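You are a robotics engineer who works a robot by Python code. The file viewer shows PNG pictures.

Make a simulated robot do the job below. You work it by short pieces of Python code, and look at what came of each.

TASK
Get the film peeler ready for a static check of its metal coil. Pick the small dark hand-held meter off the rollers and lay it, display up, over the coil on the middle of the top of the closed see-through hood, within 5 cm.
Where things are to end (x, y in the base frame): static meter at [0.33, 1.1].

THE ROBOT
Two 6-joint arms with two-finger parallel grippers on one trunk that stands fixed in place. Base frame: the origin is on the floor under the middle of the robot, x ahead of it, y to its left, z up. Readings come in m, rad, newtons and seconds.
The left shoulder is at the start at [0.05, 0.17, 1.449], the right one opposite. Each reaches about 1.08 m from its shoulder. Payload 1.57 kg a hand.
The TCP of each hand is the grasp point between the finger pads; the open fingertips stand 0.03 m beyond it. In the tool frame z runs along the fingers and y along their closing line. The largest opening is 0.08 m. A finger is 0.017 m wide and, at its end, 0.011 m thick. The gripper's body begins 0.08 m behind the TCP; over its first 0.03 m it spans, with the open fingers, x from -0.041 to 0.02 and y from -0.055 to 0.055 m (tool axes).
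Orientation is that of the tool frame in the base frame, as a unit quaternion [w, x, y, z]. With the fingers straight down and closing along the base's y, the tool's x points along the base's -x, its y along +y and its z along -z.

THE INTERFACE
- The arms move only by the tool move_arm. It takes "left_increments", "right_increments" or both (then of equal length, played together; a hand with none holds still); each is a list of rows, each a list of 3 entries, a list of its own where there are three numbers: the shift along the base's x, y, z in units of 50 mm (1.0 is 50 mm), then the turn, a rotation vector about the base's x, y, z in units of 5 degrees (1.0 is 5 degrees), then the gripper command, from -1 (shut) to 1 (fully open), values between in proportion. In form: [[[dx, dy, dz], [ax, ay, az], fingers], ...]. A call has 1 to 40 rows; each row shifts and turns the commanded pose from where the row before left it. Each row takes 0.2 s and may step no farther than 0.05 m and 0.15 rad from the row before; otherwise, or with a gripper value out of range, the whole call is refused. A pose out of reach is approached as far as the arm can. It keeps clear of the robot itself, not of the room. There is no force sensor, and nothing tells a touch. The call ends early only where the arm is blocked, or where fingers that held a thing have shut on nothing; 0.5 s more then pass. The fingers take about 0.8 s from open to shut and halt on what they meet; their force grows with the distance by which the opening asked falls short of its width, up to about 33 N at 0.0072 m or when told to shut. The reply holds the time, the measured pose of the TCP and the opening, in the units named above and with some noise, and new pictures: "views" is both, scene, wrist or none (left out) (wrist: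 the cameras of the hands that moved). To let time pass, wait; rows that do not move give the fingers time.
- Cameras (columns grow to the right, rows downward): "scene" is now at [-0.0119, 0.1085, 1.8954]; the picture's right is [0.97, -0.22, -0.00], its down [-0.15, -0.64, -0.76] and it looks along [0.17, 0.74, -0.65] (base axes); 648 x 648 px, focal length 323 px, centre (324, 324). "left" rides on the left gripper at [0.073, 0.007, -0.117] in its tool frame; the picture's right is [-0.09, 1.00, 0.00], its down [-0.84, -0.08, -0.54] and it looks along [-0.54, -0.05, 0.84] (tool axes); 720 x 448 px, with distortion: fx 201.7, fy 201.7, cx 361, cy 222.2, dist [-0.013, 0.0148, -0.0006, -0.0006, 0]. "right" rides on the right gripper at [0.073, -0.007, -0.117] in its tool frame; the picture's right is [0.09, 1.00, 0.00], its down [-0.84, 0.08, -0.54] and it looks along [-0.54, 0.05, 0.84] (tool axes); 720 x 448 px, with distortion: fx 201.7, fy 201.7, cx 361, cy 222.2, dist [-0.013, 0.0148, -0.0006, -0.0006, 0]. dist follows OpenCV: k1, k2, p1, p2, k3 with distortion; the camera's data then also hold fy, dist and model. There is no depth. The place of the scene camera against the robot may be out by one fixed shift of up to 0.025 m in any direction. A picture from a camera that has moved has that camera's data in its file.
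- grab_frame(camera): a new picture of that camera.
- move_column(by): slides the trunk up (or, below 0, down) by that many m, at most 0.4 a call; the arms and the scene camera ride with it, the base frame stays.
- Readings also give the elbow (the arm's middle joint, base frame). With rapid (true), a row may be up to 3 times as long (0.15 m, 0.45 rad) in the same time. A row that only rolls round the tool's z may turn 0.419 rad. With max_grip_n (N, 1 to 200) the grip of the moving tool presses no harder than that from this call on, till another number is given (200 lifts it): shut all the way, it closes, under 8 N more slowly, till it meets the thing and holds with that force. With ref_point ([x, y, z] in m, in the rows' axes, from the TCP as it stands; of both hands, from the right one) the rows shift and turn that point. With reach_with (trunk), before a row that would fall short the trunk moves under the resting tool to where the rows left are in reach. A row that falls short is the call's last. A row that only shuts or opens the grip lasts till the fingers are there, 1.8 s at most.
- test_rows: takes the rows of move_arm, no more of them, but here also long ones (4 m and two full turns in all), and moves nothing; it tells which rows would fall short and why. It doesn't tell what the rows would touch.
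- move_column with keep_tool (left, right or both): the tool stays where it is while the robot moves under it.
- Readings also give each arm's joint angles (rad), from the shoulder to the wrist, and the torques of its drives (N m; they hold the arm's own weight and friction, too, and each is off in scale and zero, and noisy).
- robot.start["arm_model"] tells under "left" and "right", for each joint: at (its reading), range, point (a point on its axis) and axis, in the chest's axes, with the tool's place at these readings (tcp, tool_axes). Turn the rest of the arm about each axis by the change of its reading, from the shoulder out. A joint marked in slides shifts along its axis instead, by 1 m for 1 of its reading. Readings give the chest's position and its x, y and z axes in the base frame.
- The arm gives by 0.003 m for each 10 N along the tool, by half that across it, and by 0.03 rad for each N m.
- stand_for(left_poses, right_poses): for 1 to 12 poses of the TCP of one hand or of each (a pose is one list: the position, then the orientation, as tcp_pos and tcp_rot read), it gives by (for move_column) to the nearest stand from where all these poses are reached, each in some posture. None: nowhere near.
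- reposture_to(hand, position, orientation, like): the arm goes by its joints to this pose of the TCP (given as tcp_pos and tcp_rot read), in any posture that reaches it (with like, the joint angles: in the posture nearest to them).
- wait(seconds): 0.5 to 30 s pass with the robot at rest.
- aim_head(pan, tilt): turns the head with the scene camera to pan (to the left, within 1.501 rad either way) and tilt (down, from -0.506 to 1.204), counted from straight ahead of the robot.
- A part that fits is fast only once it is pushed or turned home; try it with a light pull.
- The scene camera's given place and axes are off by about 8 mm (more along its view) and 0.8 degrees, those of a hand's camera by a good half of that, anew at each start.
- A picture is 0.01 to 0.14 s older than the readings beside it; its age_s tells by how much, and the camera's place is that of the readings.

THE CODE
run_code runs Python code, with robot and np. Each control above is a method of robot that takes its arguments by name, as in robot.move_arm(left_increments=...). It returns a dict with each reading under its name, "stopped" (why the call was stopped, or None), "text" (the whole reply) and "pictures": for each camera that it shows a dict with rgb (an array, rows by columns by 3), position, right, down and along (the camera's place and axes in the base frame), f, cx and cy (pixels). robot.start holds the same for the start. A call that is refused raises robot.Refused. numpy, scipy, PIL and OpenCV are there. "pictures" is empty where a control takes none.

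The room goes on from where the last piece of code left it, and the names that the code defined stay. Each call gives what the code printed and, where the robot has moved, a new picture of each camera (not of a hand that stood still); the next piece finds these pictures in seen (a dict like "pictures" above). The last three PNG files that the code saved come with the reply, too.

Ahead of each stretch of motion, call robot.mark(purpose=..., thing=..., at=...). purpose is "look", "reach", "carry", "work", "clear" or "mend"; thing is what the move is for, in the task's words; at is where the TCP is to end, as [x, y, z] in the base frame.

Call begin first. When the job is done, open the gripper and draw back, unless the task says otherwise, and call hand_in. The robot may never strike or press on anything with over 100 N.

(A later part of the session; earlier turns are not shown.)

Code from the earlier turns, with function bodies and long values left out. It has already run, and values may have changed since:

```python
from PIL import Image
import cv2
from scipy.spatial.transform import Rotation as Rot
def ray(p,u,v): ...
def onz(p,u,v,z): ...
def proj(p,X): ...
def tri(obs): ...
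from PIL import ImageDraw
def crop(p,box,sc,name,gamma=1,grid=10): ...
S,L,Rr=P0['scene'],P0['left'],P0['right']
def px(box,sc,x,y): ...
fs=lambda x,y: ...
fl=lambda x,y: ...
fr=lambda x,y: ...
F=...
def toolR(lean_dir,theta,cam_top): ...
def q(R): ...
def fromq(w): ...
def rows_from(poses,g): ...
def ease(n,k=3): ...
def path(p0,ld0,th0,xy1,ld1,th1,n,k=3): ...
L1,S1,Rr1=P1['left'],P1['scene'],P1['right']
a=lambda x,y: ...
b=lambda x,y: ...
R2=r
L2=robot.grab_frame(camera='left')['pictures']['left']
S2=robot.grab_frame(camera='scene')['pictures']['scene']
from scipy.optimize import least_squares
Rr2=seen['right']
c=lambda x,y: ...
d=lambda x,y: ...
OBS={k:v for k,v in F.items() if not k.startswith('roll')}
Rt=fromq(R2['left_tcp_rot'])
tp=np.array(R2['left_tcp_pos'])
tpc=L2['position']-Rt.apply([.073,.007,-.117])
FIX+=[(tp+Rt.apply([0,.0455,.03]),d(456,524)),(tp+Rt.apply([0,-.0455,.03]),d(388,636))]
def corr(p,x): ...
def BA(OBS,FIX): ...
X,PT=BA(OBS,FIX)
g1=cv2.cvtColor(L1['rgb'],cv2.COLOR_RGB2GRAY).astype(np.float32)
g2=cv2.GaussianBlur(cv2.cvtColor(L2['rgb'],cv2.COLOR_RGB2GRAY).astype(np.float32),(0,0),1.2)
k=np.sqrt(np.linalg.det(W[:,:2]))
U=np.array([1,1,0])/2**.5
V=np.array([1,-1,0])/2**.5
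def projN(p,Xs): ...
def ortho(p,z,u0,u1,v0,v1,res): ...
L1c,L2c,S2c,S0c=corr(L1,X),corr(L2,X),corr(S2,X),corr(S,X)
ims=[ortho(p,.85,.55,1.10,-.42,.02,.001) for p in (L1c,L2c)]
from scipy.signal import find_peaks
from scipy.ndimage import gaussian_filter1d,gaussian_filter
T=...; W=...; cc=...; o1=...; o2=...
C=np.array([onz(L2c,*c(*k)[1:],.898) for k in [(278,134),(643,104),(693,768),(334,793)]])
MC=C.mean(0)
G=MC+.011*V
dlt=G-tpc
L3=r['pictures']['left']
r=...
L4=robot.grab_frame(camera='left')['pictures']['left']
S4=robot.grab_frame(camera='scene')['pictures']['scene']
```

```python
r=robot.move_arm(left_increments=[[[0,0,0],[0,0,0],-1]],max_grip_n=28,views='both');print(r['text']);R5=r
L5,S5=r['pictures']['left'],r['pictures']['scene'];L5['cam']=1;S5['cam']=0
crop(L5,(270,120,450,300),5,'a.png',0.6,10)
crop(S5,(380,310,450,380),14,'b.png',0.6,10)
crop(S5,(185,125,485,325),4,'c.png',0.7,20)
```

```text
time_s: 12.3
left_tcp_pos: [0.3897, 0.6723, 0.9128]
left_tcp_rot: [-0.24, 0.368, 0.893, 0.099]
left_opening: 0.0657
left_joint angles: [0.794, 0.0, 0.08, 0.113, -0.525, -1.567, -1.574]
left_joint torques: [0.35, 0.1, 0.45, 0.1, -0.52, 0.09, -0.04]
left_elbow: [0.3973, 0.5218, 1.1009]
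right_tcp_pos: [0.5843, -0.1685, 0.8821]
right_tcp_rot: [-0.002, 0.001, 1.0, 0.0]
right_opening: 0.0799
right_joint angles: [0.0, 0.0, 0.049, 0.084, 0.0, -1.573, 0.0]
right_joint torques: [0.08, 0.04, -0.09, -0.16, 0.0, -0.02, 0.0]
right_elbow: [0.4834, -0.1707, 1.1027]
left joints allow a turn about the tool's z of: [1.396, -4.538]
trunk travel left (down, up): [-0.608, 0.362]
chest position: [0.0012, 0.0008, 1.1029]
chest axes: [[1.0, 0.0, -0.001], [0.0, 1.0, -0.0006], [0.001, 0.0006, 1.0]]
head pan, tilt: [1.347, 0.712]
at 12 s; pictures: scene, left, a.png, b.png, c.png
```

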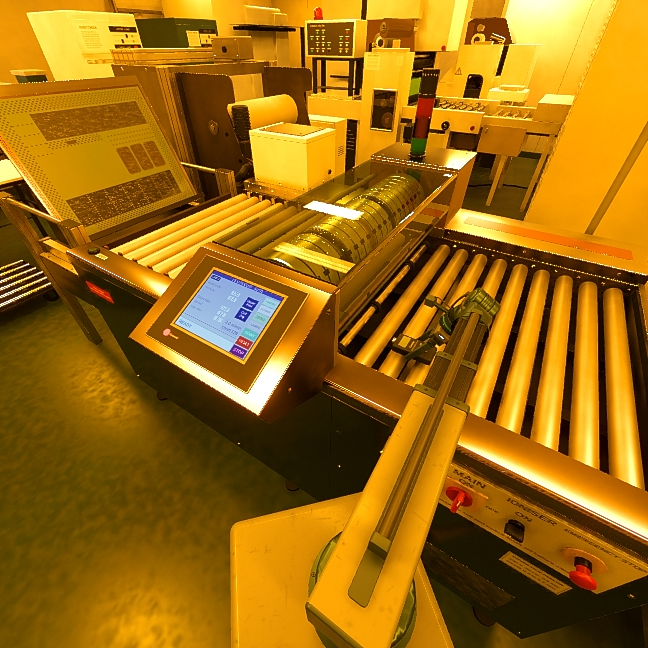

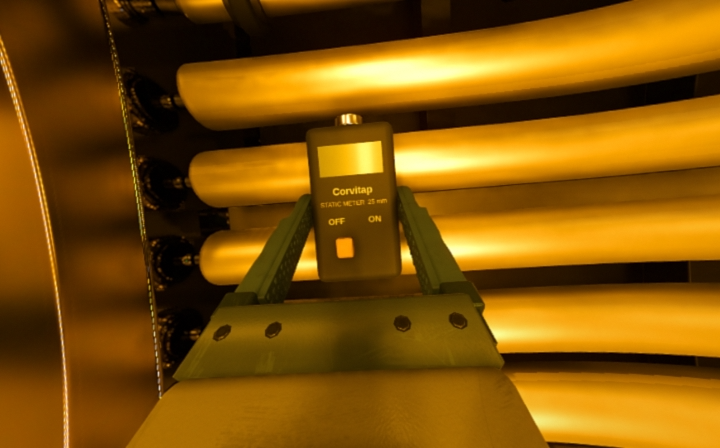

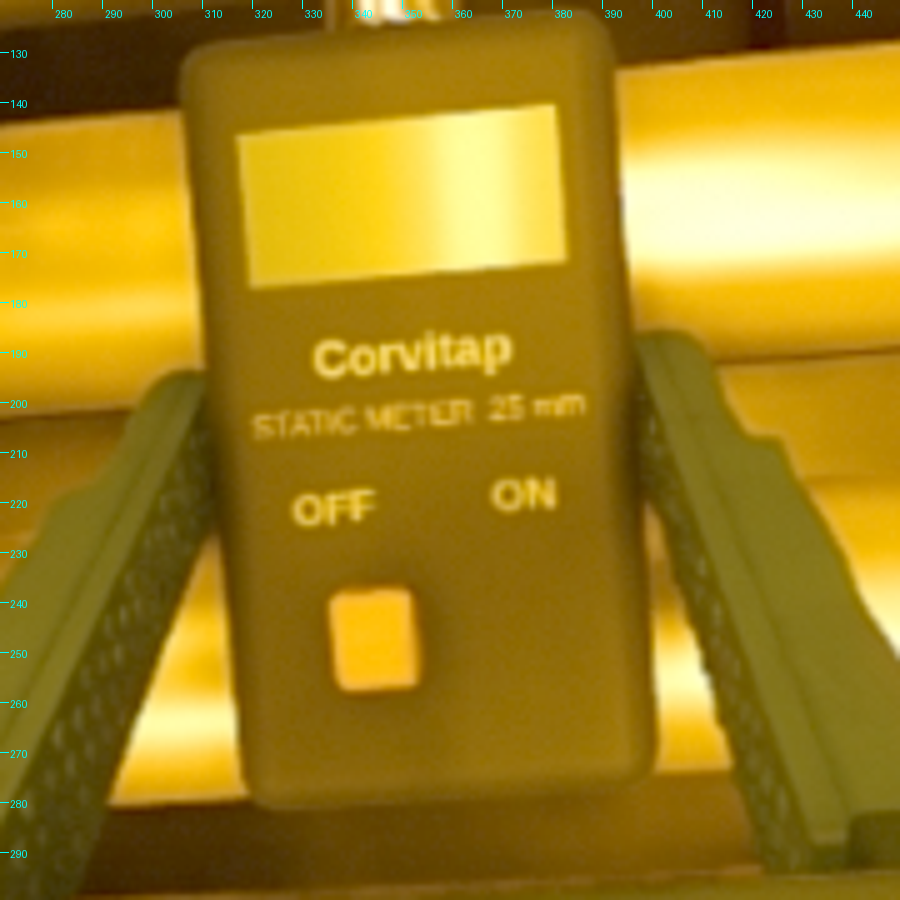

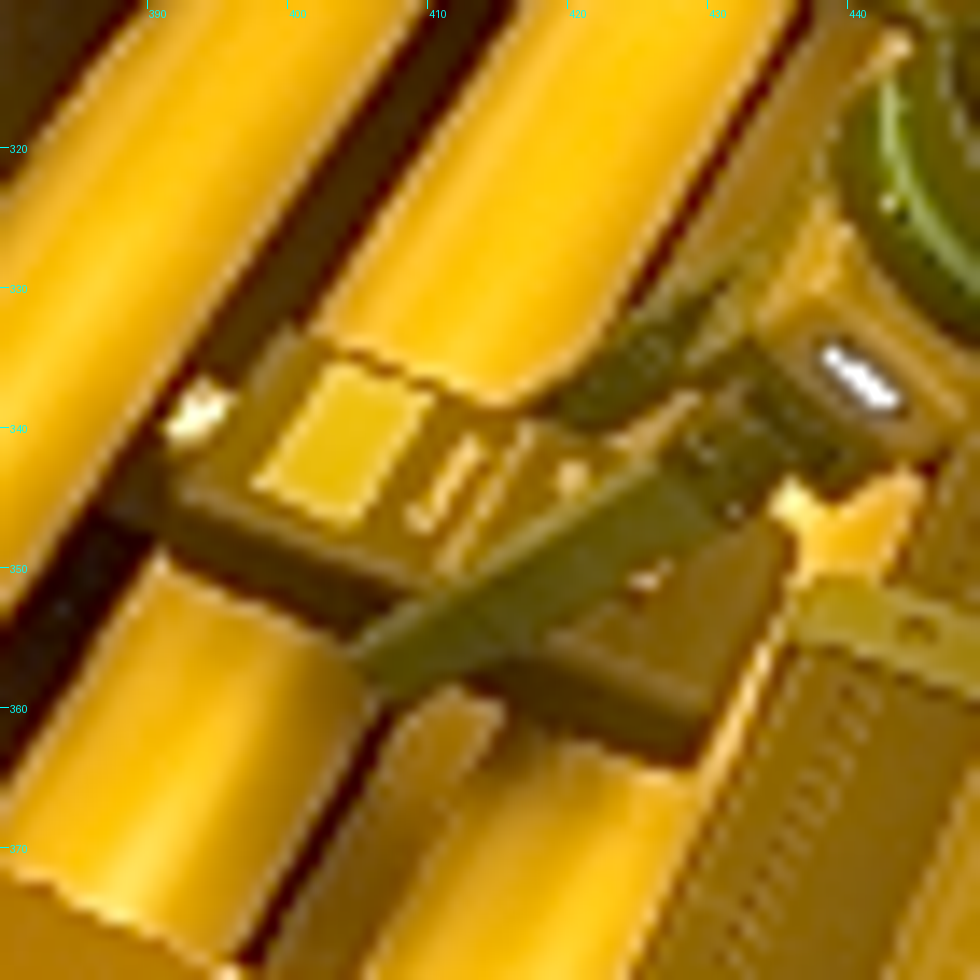

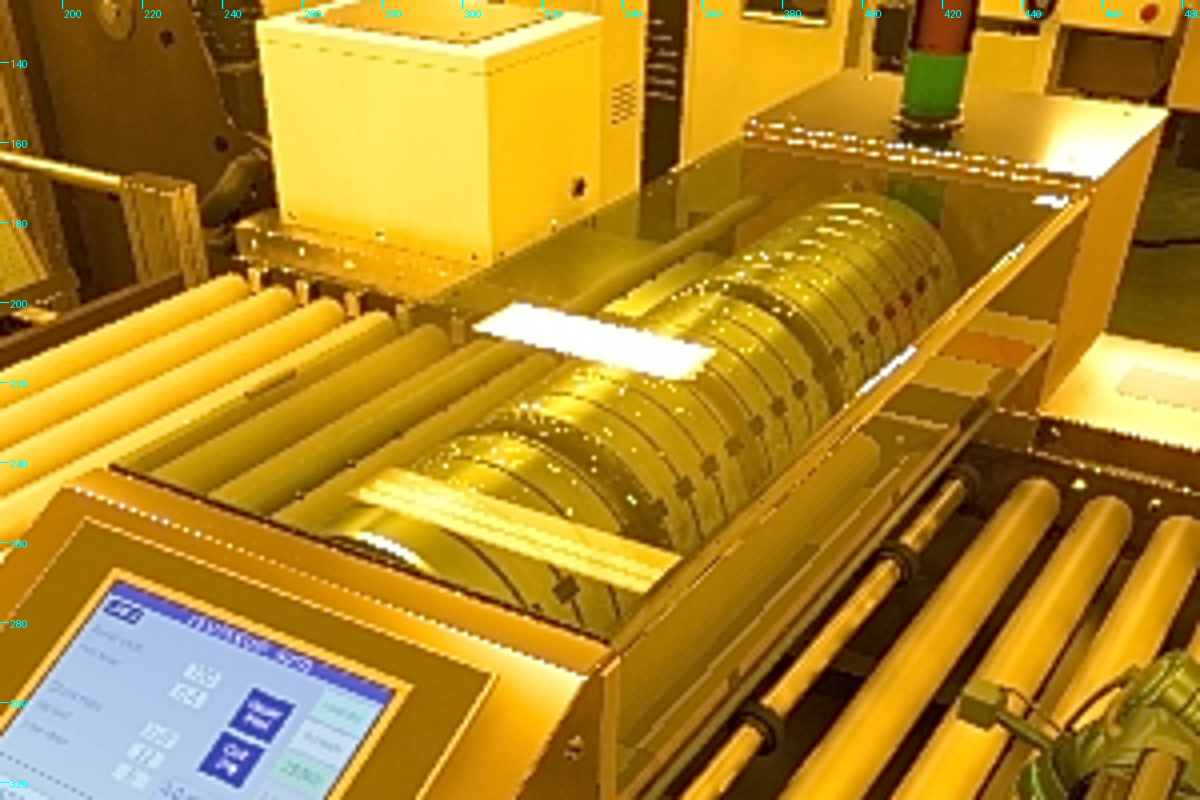

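```python
robot.mark(purpose="carry",thing="static meter",at=[0.332,1.089,1.2])
r=robot.move_column(by=0.345);print(r['text']);R6=r
L6=robot.grab_frame(camera='left')['pictures']['left'];S6=robot.grab_frame(camera='scene')['pictures']['scene'];L6['cam']=1;S6['cam']=0
crop(L6,(270,120,450,300),5,'a.png',0.6,10)
crop(L6,(40,0,320,180),5,'b.png',0.6,10)
crop(S6,(380,310,450,380),14,'c.png',0.6,10)
```

```text
time_s: 16.6
left_tcp_pos: [0.3898, 0.6715, 1.2555]
left_tcp_rot: [-0.241, 0.368, 0.893, 0.098]
left_opening: 0.0657
left_joint angles: [0.794, 0.0, 0.082, 0.113, -0.525, -1.567, -1.576]
left_joint torques: [-0.48, 0.08, -0.4, -0.08, -0.76, -0.05, 0.02]
left_elbow: [0.3963, 0.5224, 1.4494]
right_tcp_pos: [0.5852, -0.1679, 1.2267]
right_tcp_rot: [-0.002, 0.001, 1.0, 0.0]
right_opening: 0.0799
right_joint angles: [0.0, 0.0, 0.049, 0.084, 0.0, -1.573, 0.0]
right_joint torques: [-0.07, 0.03, -0.43, -0.4, -0.01, -0.01, 0.0]
right_elbow: [0.4839, -0.1705, 1.4484]
trunk travel left (down, up): [-0.953, 0.017]
chest position: [0.0021, 0.0011, 1.4475]
chest axes: [[1.0, 0.0, -0.0011], [0.0, 1.0, -0.0008], [0.0011, 0.0008, 1.0]]
head pan, tilt: [1.347, 0.712]
at 17 s; pictures: scene, right, left, a.png, b.png, c.png
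```

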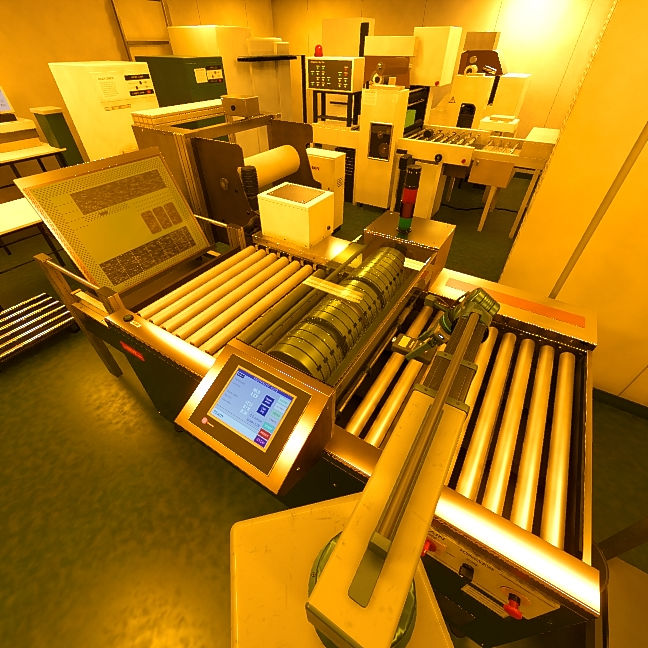

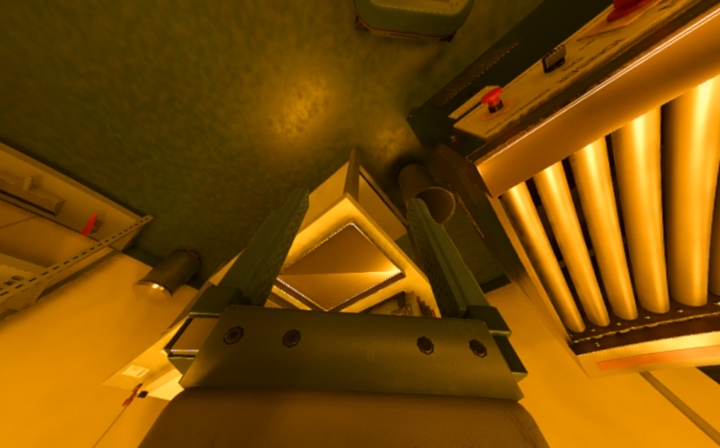

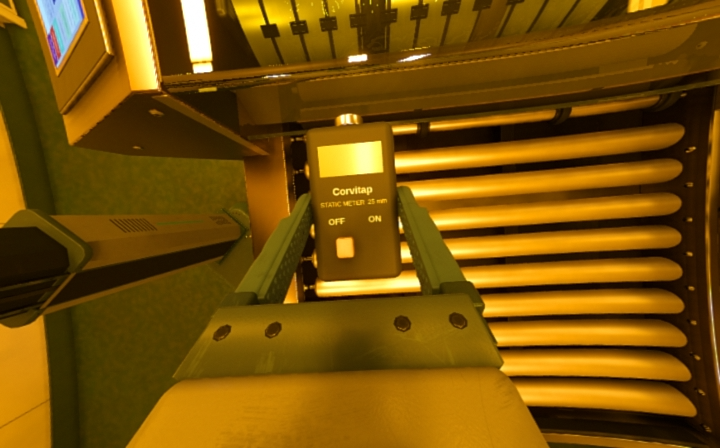

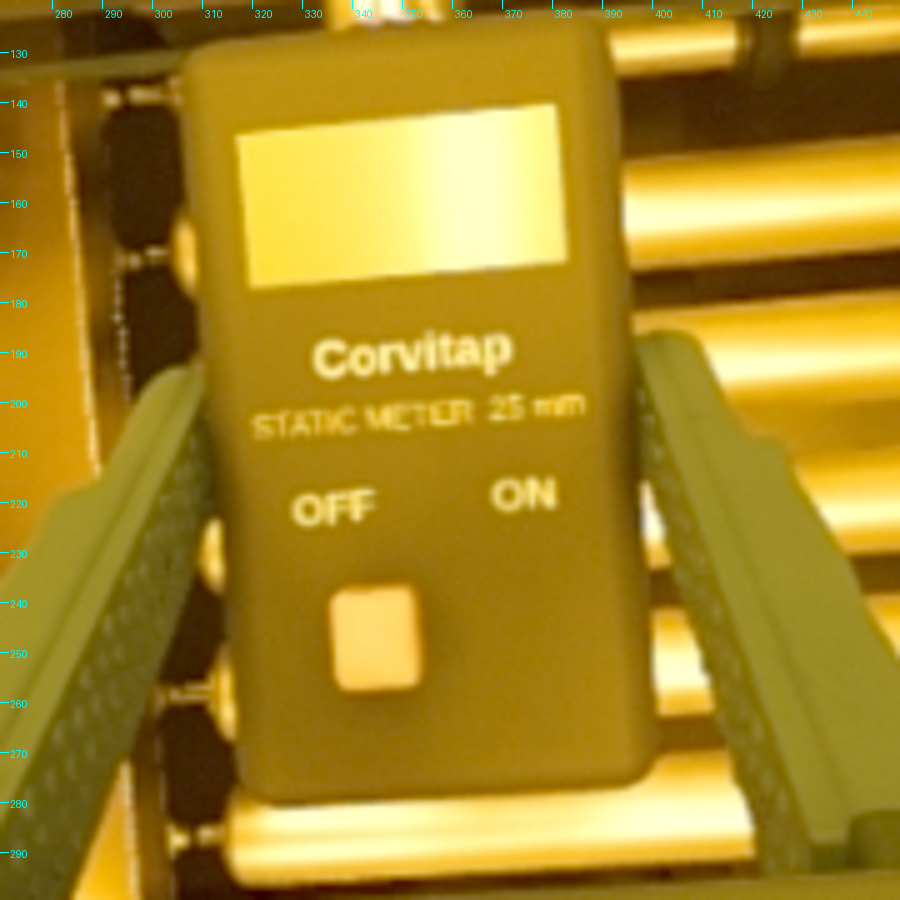

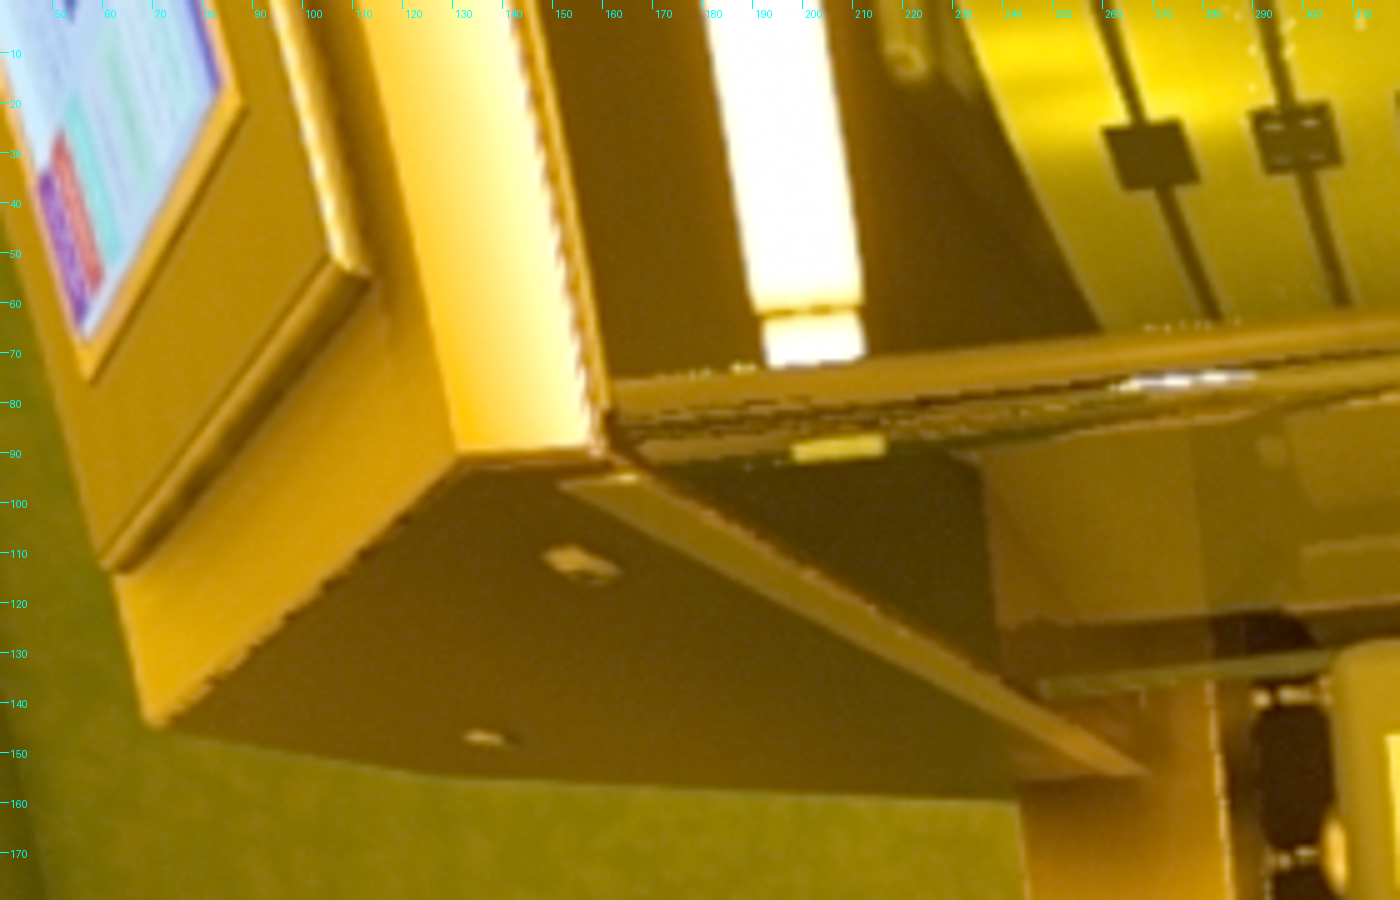

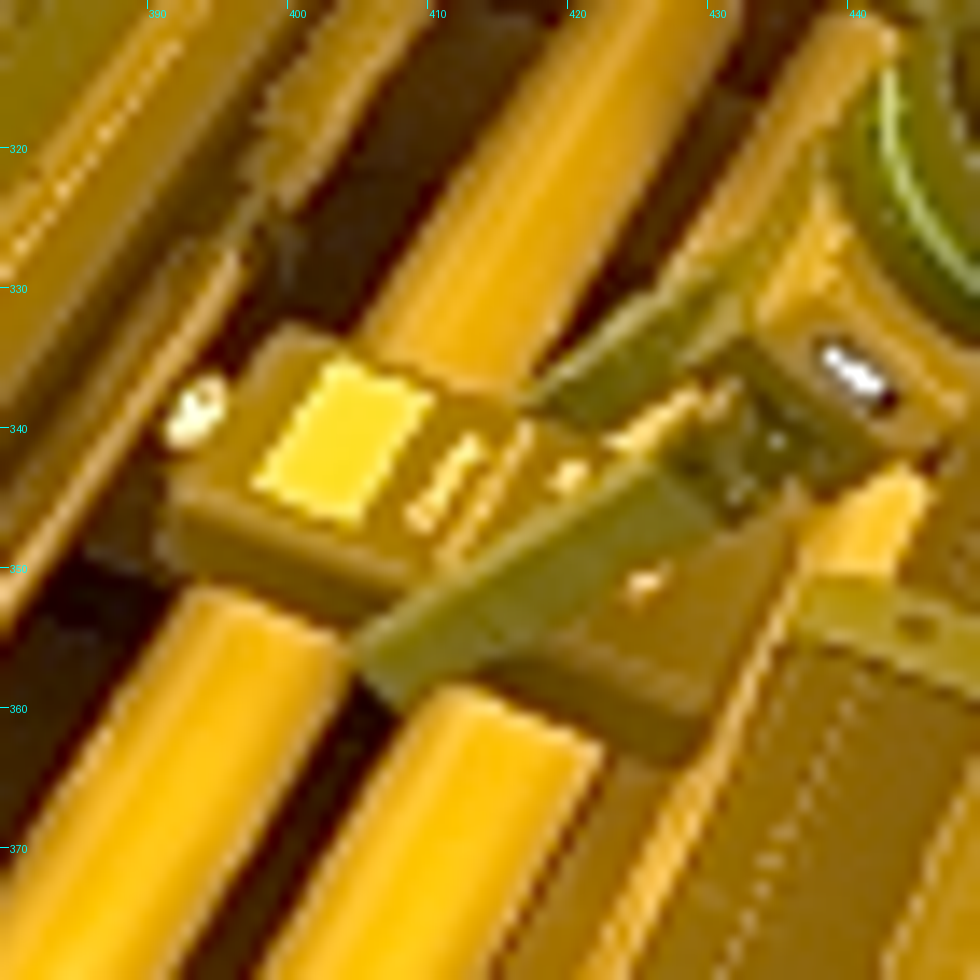

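```python
B=path([.3893,.6718,1.2565],135,30,[.332,1.089],100,30,16,4)
rows=rows_from(B,-1)
t=robot.test_rows(left_increments=rows)['text'];print(t)
if 'every row is in reach' in t:
    r=robot.move_arm(left_increments=rows,views='both');print(r['text']);R7=r
    L7,S7=r['pictures']['left'],r['pictures']['scene'];L7['cam']=1;S7['cam']=0
    crop(L7,(0,0,720,448),2,'a.png',0.6,40)
    crop(S7,(310,230,410,330),10,'b.png',0.6,10)
```

```text
every row is in reach
time_s: 20.8
left_tcp_pos: [0.3328, 1.0894, 1.2543]
left_tcp_rot: [-0.2, 0.622, 0.738, 0.167]
left_opening: 0.0657
left_joint angles: [1.216, 0.0, 0.225, 0.237, -0.284, -1.121, -2.552]
left_joint torques: [0.22, 0.08, -0.38, 0.13, -0.34, 0.6, -0.01]
left_elbow: [0.3149, 0.8838, 1.4485]
right_tcp_pos: [0.585, -0.1675, 1.2269]
right_tcp_rot: [-0.002, 0.001, 1.0, 0.0]
right_opening: 0.0799
right_joint angles: [0.0, 0.0, 0.049, 0.084, 0.0, -1.573, 0.0]
right_joint torques: [0.01, 0.02, 0.05, 0.24, -0.01, -0.01, 0.0]
right_elbow: [0.4839, -0.1705, 1.4484]
left joints allow a turn about the tool's z of: [0.349, -5.411]
trunk travel left (down, up): [-0.953, 0.017]
chest position: [0.0008, 0.0024, 1.447]
chest axes: [[1.0, 0.0, -0.0009], [0.0, 1.0, -0.0015], [0.0009, 0.0015, 1.0]]
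head pan, tilt: [1.347, 0.712]
at 21 s; pictures: scene, left, a.png, b.png
```

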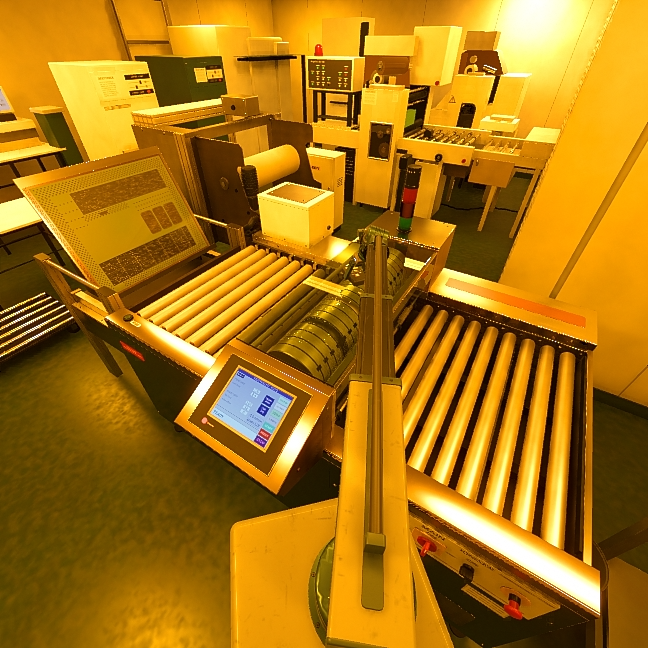

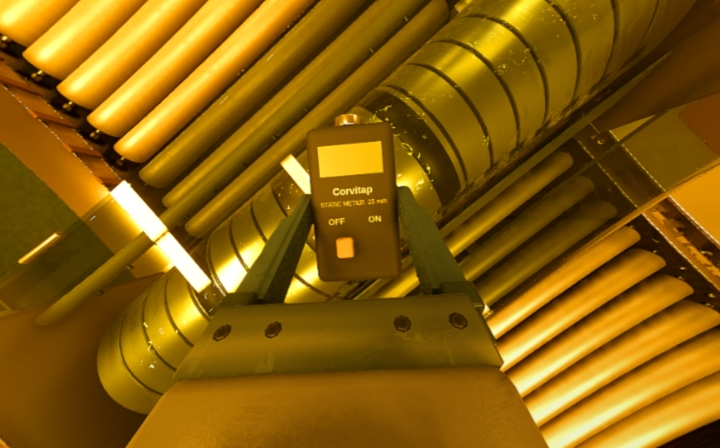

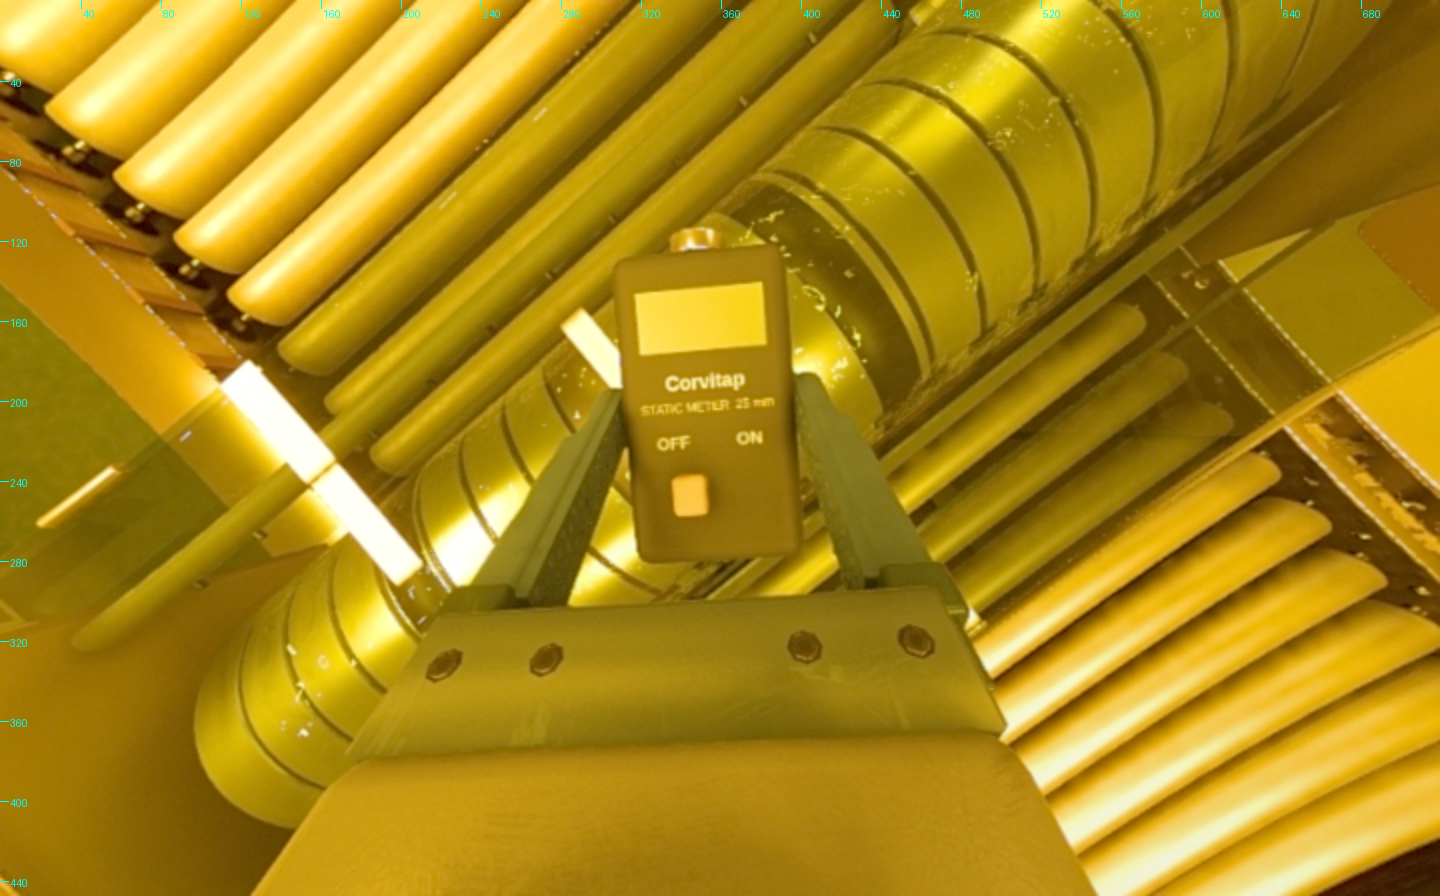

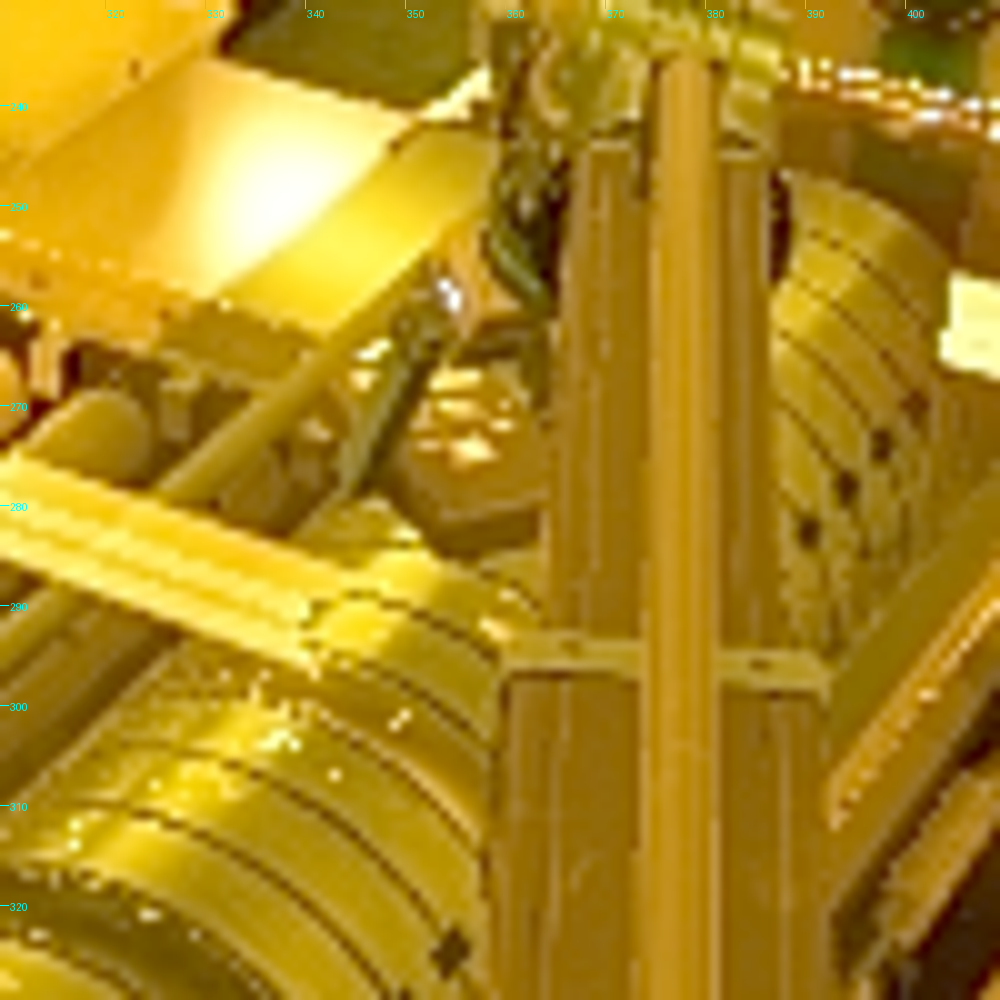

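```python
e=lambda x,y:(L4,)+px((270,120),5,x,y)
f4=lambda x,y:(S4,)+px((380,310),14,x,y)
g7=lambda x,y:(S7,)+px((310,230),10,x,y)
O2={k:list(v) for k,v in OBS.items()}
O2['d1']+=[e(236,133)];O2['d2']+=[e(555,101)];O2['d3']+=[e(567,260)];O2['d4']+=[e(250,287)]
O2['off']+=[e(333,508)];O2['on']+=[e(524,495),f4(570,475)];O2['btn']+=[e(374,639)];O2['disp']+=[e(402,195),f4(343,443)]
O2['btn7']=[(L7,344.5,247.3),g7(473,450)]
FIX2=FIX[:2]+[(tp+Rt.apply([0,.042,.03]),d(456,524)),(tp+Rt.apply([0,-.049,.03]),d(388,636))]
X,PT=BA(O2,FIX2)
views=[corr(p,X) for p in (L1,L6,L7,S,S2,S4)]
z0=1.17
for nm,(v0,v1) in {'a.png':(-.41,-.29),'b.png':(-.80,-.68)}.items():
    ims=[]
    for i,p in enumerate(views):
        u0,u1=((.62,.92) if i<2 else (1.0,1.3) if i==2 and nm=='a.png' else (.72,1.02))
        o=ortho(p,z0,u0,u1,v0,v1,.00015)
        o=cv2.resize(o,(220,800),interpolation=cv2.INTER_AREA);ims.append(o)
        if nm=='a.png':print(i,round(p['position']@V,4),round(p['position'][2],4))
    im=Image.fromarray(((np.hstack(ims)/255)**.6*255).astype(np.uint8));dr=ImageDraw.Draw(im)
    for v in np.arange(v0,v1,.01):
        y=(v-v0)/.00015
        for k in range(6): dr.line([k*220,y,k*220+8,y],fill=(0,255,255))
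        dr.text((10,y),'%.2f'%v,fill=(0,255,255))
    im.save(nm)
```

```text
cams [[-0.0044  0.0045 -0.0256 -0.0042  0.002  -0.0061]
 [ 0.005  -0.0003  0.0002 -0.0049 -0.0019  0.0021]
 [-0.0073  0.0047 -0.0091 -0.0014 -0.0063 -0.0065]] rms 0.476240257641176 2.6890926857743533
corner [1.3494 0.797  0.9295] [0.0097 0.0099 0.0072]
lab1 [1.3882 0.9038 0.9301] [0.0105 0.0115 0.0074]
lab2 [1.4543 0.9698 0.9281] [0.0119 0.0129 0.0077]
scr1 [1.2647 0.8728 0.8617] [0.0083 0.01   0.0075]
scr2 [1.205  0.9279 0.8632] [0.0075 0.0102 0.0073]
scr3 [1.1487 0.986  0.8625] [0.007  0.0107 0.0072]
btn [0.3971 0.6509 0.9104] [0.0007 0.0009 0.0031]
disp [0.3588 0.7008 0.903 ] [0.0008 0.0007 0.0027]
d1 [0.3327 0.6924 0.8974] [0.0019 0.0008 0.005 ]
d2 [0.366  0.7262 0.8969] [0.0011 0.0013 0.0049]
d3 [0.3825 0.7097 0.8975] [0.0009 0.0011 0.0067]
d4 [0.3481 0.6762 0.8951] [0.002  0.0008 0.0072]
off [0.3802 0.6602 0.9044] [0.0007 0.0008 0.0034]
on [0.3999 0.6797 0.9045] [0.0007 0.0007 0.003 ]
knob [0.3372 0.7236 0.8958] [0.0011 0.001  0.0034]
pc [0.1331 0.6347 1.1727] [0.0024 0.0013 0.0025]
tc [ 0.7321 -0.2041  0.877 ] [0.0018 0.003  0.0033]
tray [ 0.7879 -0.1887  0.9054] [0.0019 0.0034 0.0043]
btn7 [0.327  1.0686 1.2531] [0.0008 0.001  0.004 ]
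0 -0.2116 1.3954
1 -0.2039 1.3927
2 -0.5319 1.3925
3 -0.0769 1.9087
4 -0.079 1.6581
5 -0.079 1.5629
at 21 s; pictures: a.png, b.png
```

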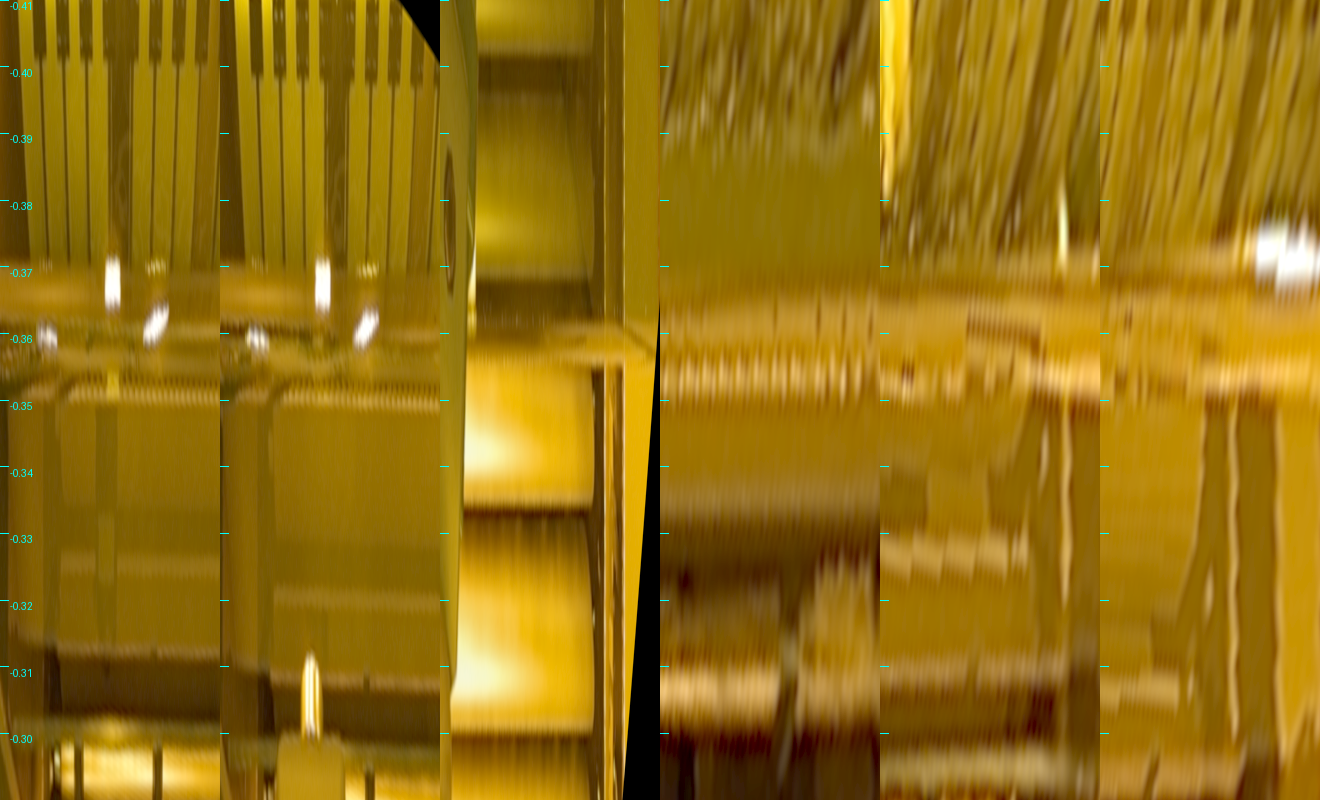

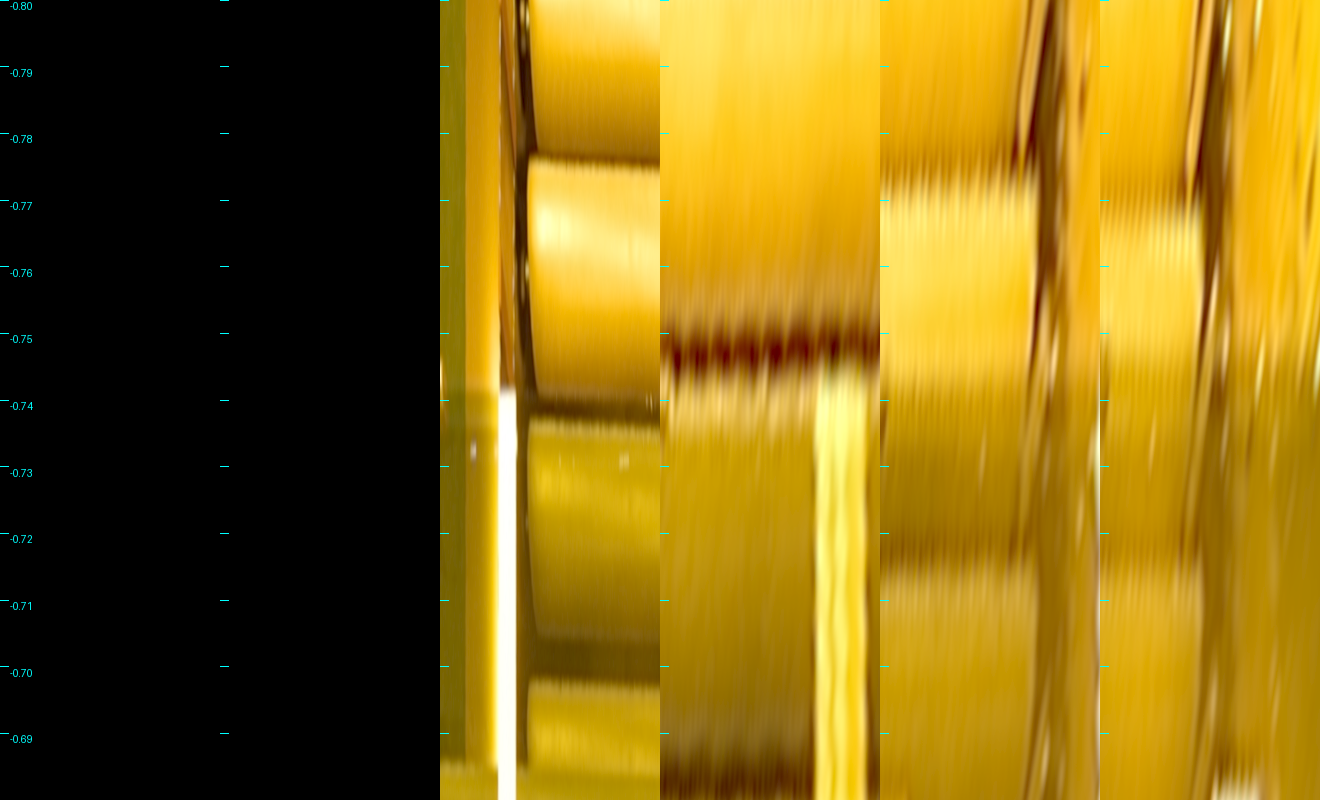

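```python
def avg(n=6):
    rs=[robot.grab_frame(camera='left') for _ in range(n)]
    for k in ('left_tcp_pos','left_joint torques','left_joint angles'):
        if k in rs[0]: print(k,np.mean([x[k] for x in rs],0).round(4))
    return rs[-1]['pictures']['left']
avg(3)
r=robot.move_column(by=-0.041);print(r['text']);R8=r
L8=avg(3);S8=robot.grab_frame(camera='scene')['pictures']['scene'];L8['cam']=1;S8['cam']=0
crop(L8,(0,0,720,448),2,'a.png',0.6,40)
crop(S8,(320,245,390,315),14,'b.png',0.6,10)
```

```text
time_s: 21.9
left_tcp_pos: [0.3319, 1.0902, 1.2139]
left_tcp_rot: [-0.199, 0.622, 0.738, 0.168]
left_opening: 0.0657
left_joint angles: [1.216, 0.0, 0.225, 0.237, -0.283, -1.121, -2.55]
left_joint torques: [0.35, 0.08, 0.26, 0.27, -0.27, 0.45, -0.04]
left_elbow: [0.3154, 0.8851, 1.4052]
right_tcp_pos: [0.5836, -0.1691, 1.1862]
right_tcp_rot: [-0.002, 0.001, 1.0, 0.0]
right_opening: 0.0799
right_joint angles: [0.002, 0.0, 0.049, 0.084, 0.0, -1.573, -0.002]
right_joint torques: [0.11, 0.03, 0.0, -0.16, -0.01, -0.03, 0.02]
right_elbow: [0.4805, -0.1715, 1.4048]
trunk travel left (down, up): [-0.912, 0.058]
chest position: [0.002, 0.0029, 1.4065]
chest axes: [[1.0, 0.0, -0.0008], [0.0, 1.0, -0.0014], [0.0008, 0.0014, 1.0]]
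head pan, tilt: [1.347, 0.712]
at 22 s; pictures: scene, right, left, a.png, b.png
```

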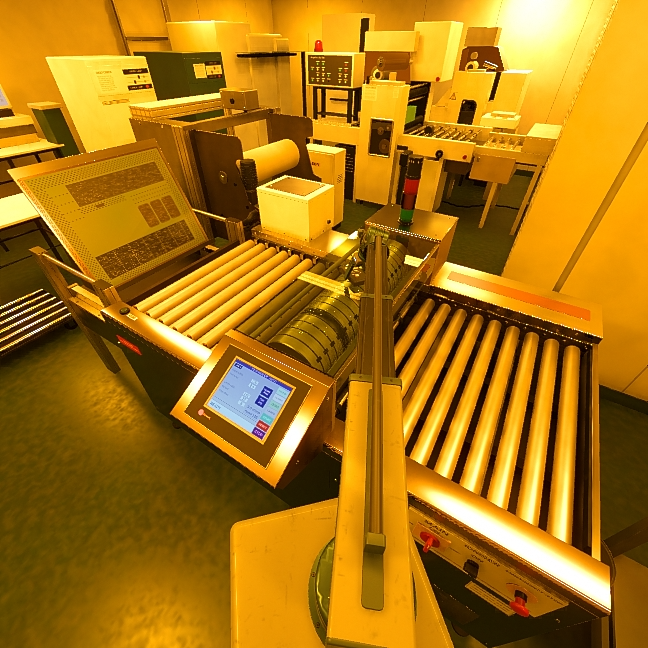

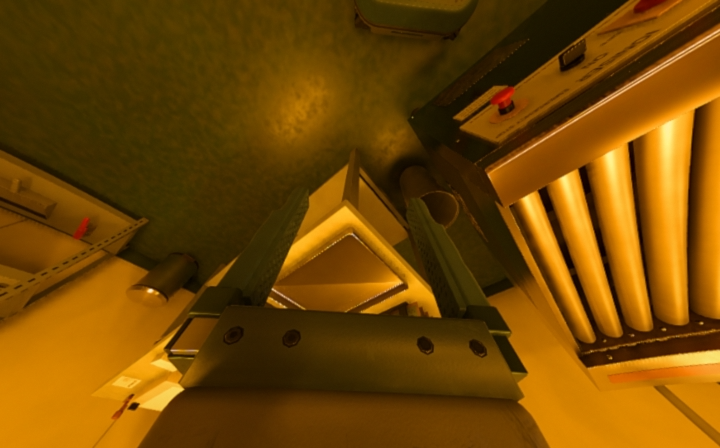

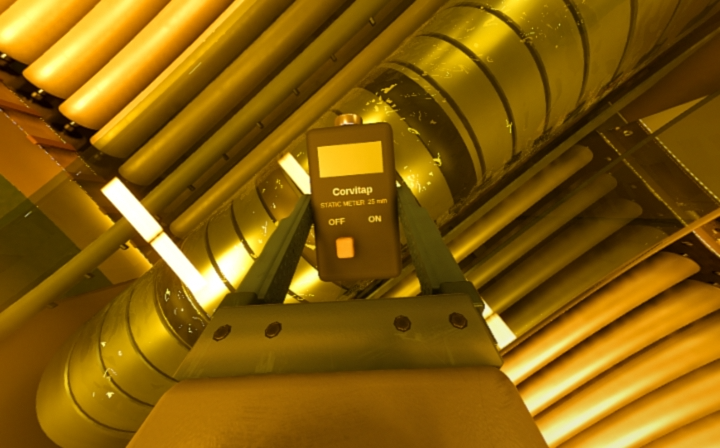

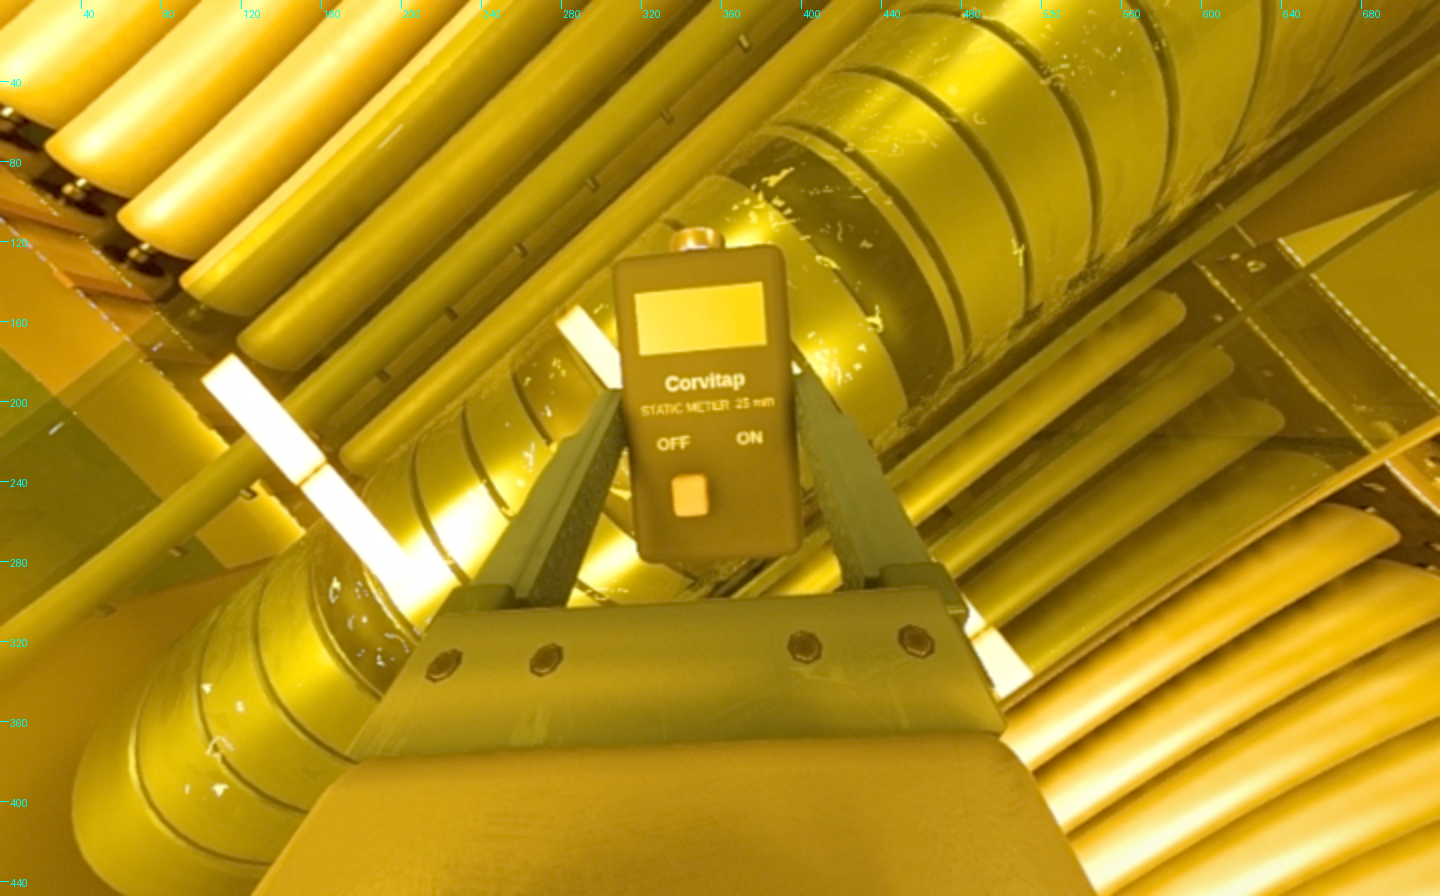

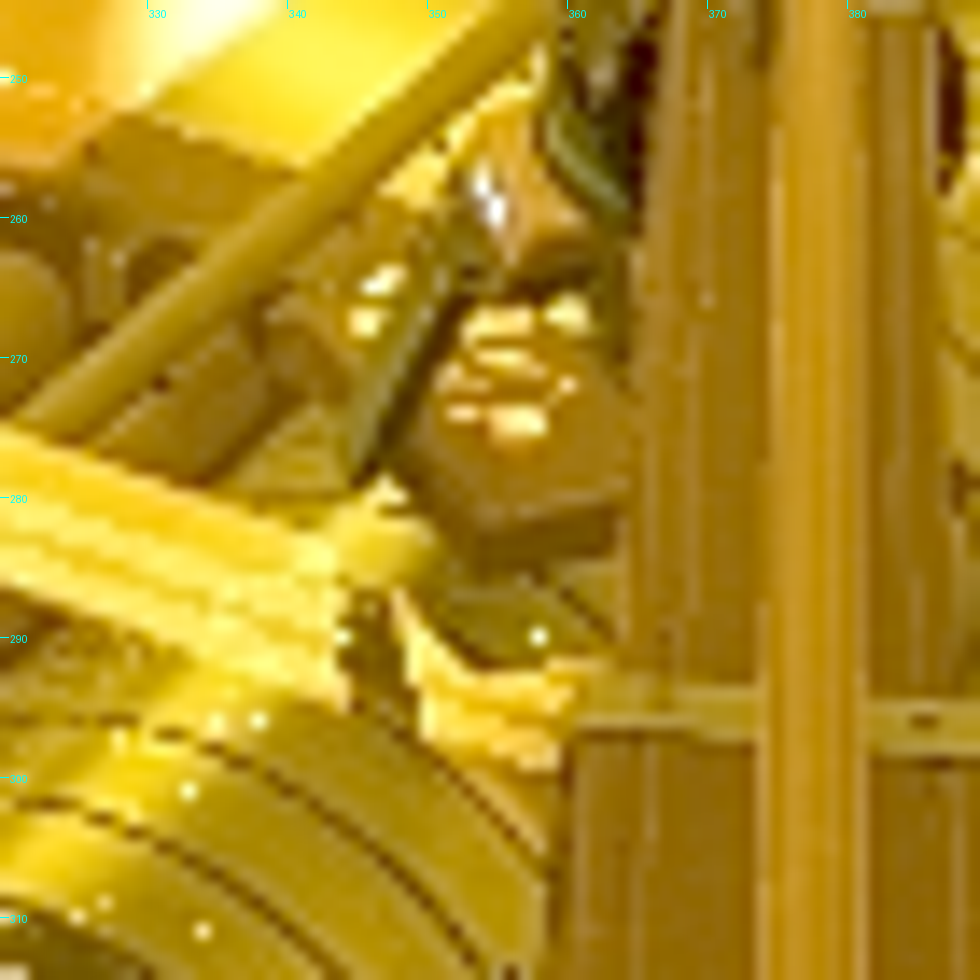

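```python
r=robot.move_column(by=-0.003);print(r['text']);R9=r
S9=robot.grab_frame(camera='scene')['pictures']['scene'];L9=robot.grab_frame(camera='left')['pictures']['left']
crop(L9,(270,120,450,300),5,'a.png',0.6,10)
crop(S9,(320,245,390,315),14,'b.png',0.6,10)
```

```text
time_s: 22.6
left_tcp_pos: [0.3326, 1.0903, 1.2117]
left_tcp_rot: [-0.199, 0.622, 0.738, 0.168]
left_opening: 0.0657
left_joint angles: [1.216, 0.0, 0.225, 0.237, -0.283, -1.121, -2.55]
left_joint torques: [-0.51, 0.08, 0.19, 0.44, -0.4, 0.44, 0.02]
left_elbow: [0.3158, 0.8856, 1.4018]
right_tcp_pos: [0.5825, -0.1695, 1.1829]
right_tcp_rot: [-0.002, 0.001, 1.0, 0.0]
right_opening: 0.0799
right_joint angles: [0.0, 0.0, 0.049, 0.084, 0.0, -1.573, 0.0]
right_joint torques: [-0.13, 0.02, 0.08, -0.1, 0.01, -0.02, 0.01]
right_elbow: [0.4831, -0.1703, 1.406]
trunk travel left (down, up): [-0.909, 0.061]
chest position: [0.0016, 0.0023, 1.4042]
chest axes: [[1.0, 0.0, -0.0009], [0.0, 1.0, -0.0013], [0.0009, 0.0013, 1.0]]
head pan, tilt: [1.347, 0.712]
at 23 s; pictures: scene, right, a.png, b.png
```

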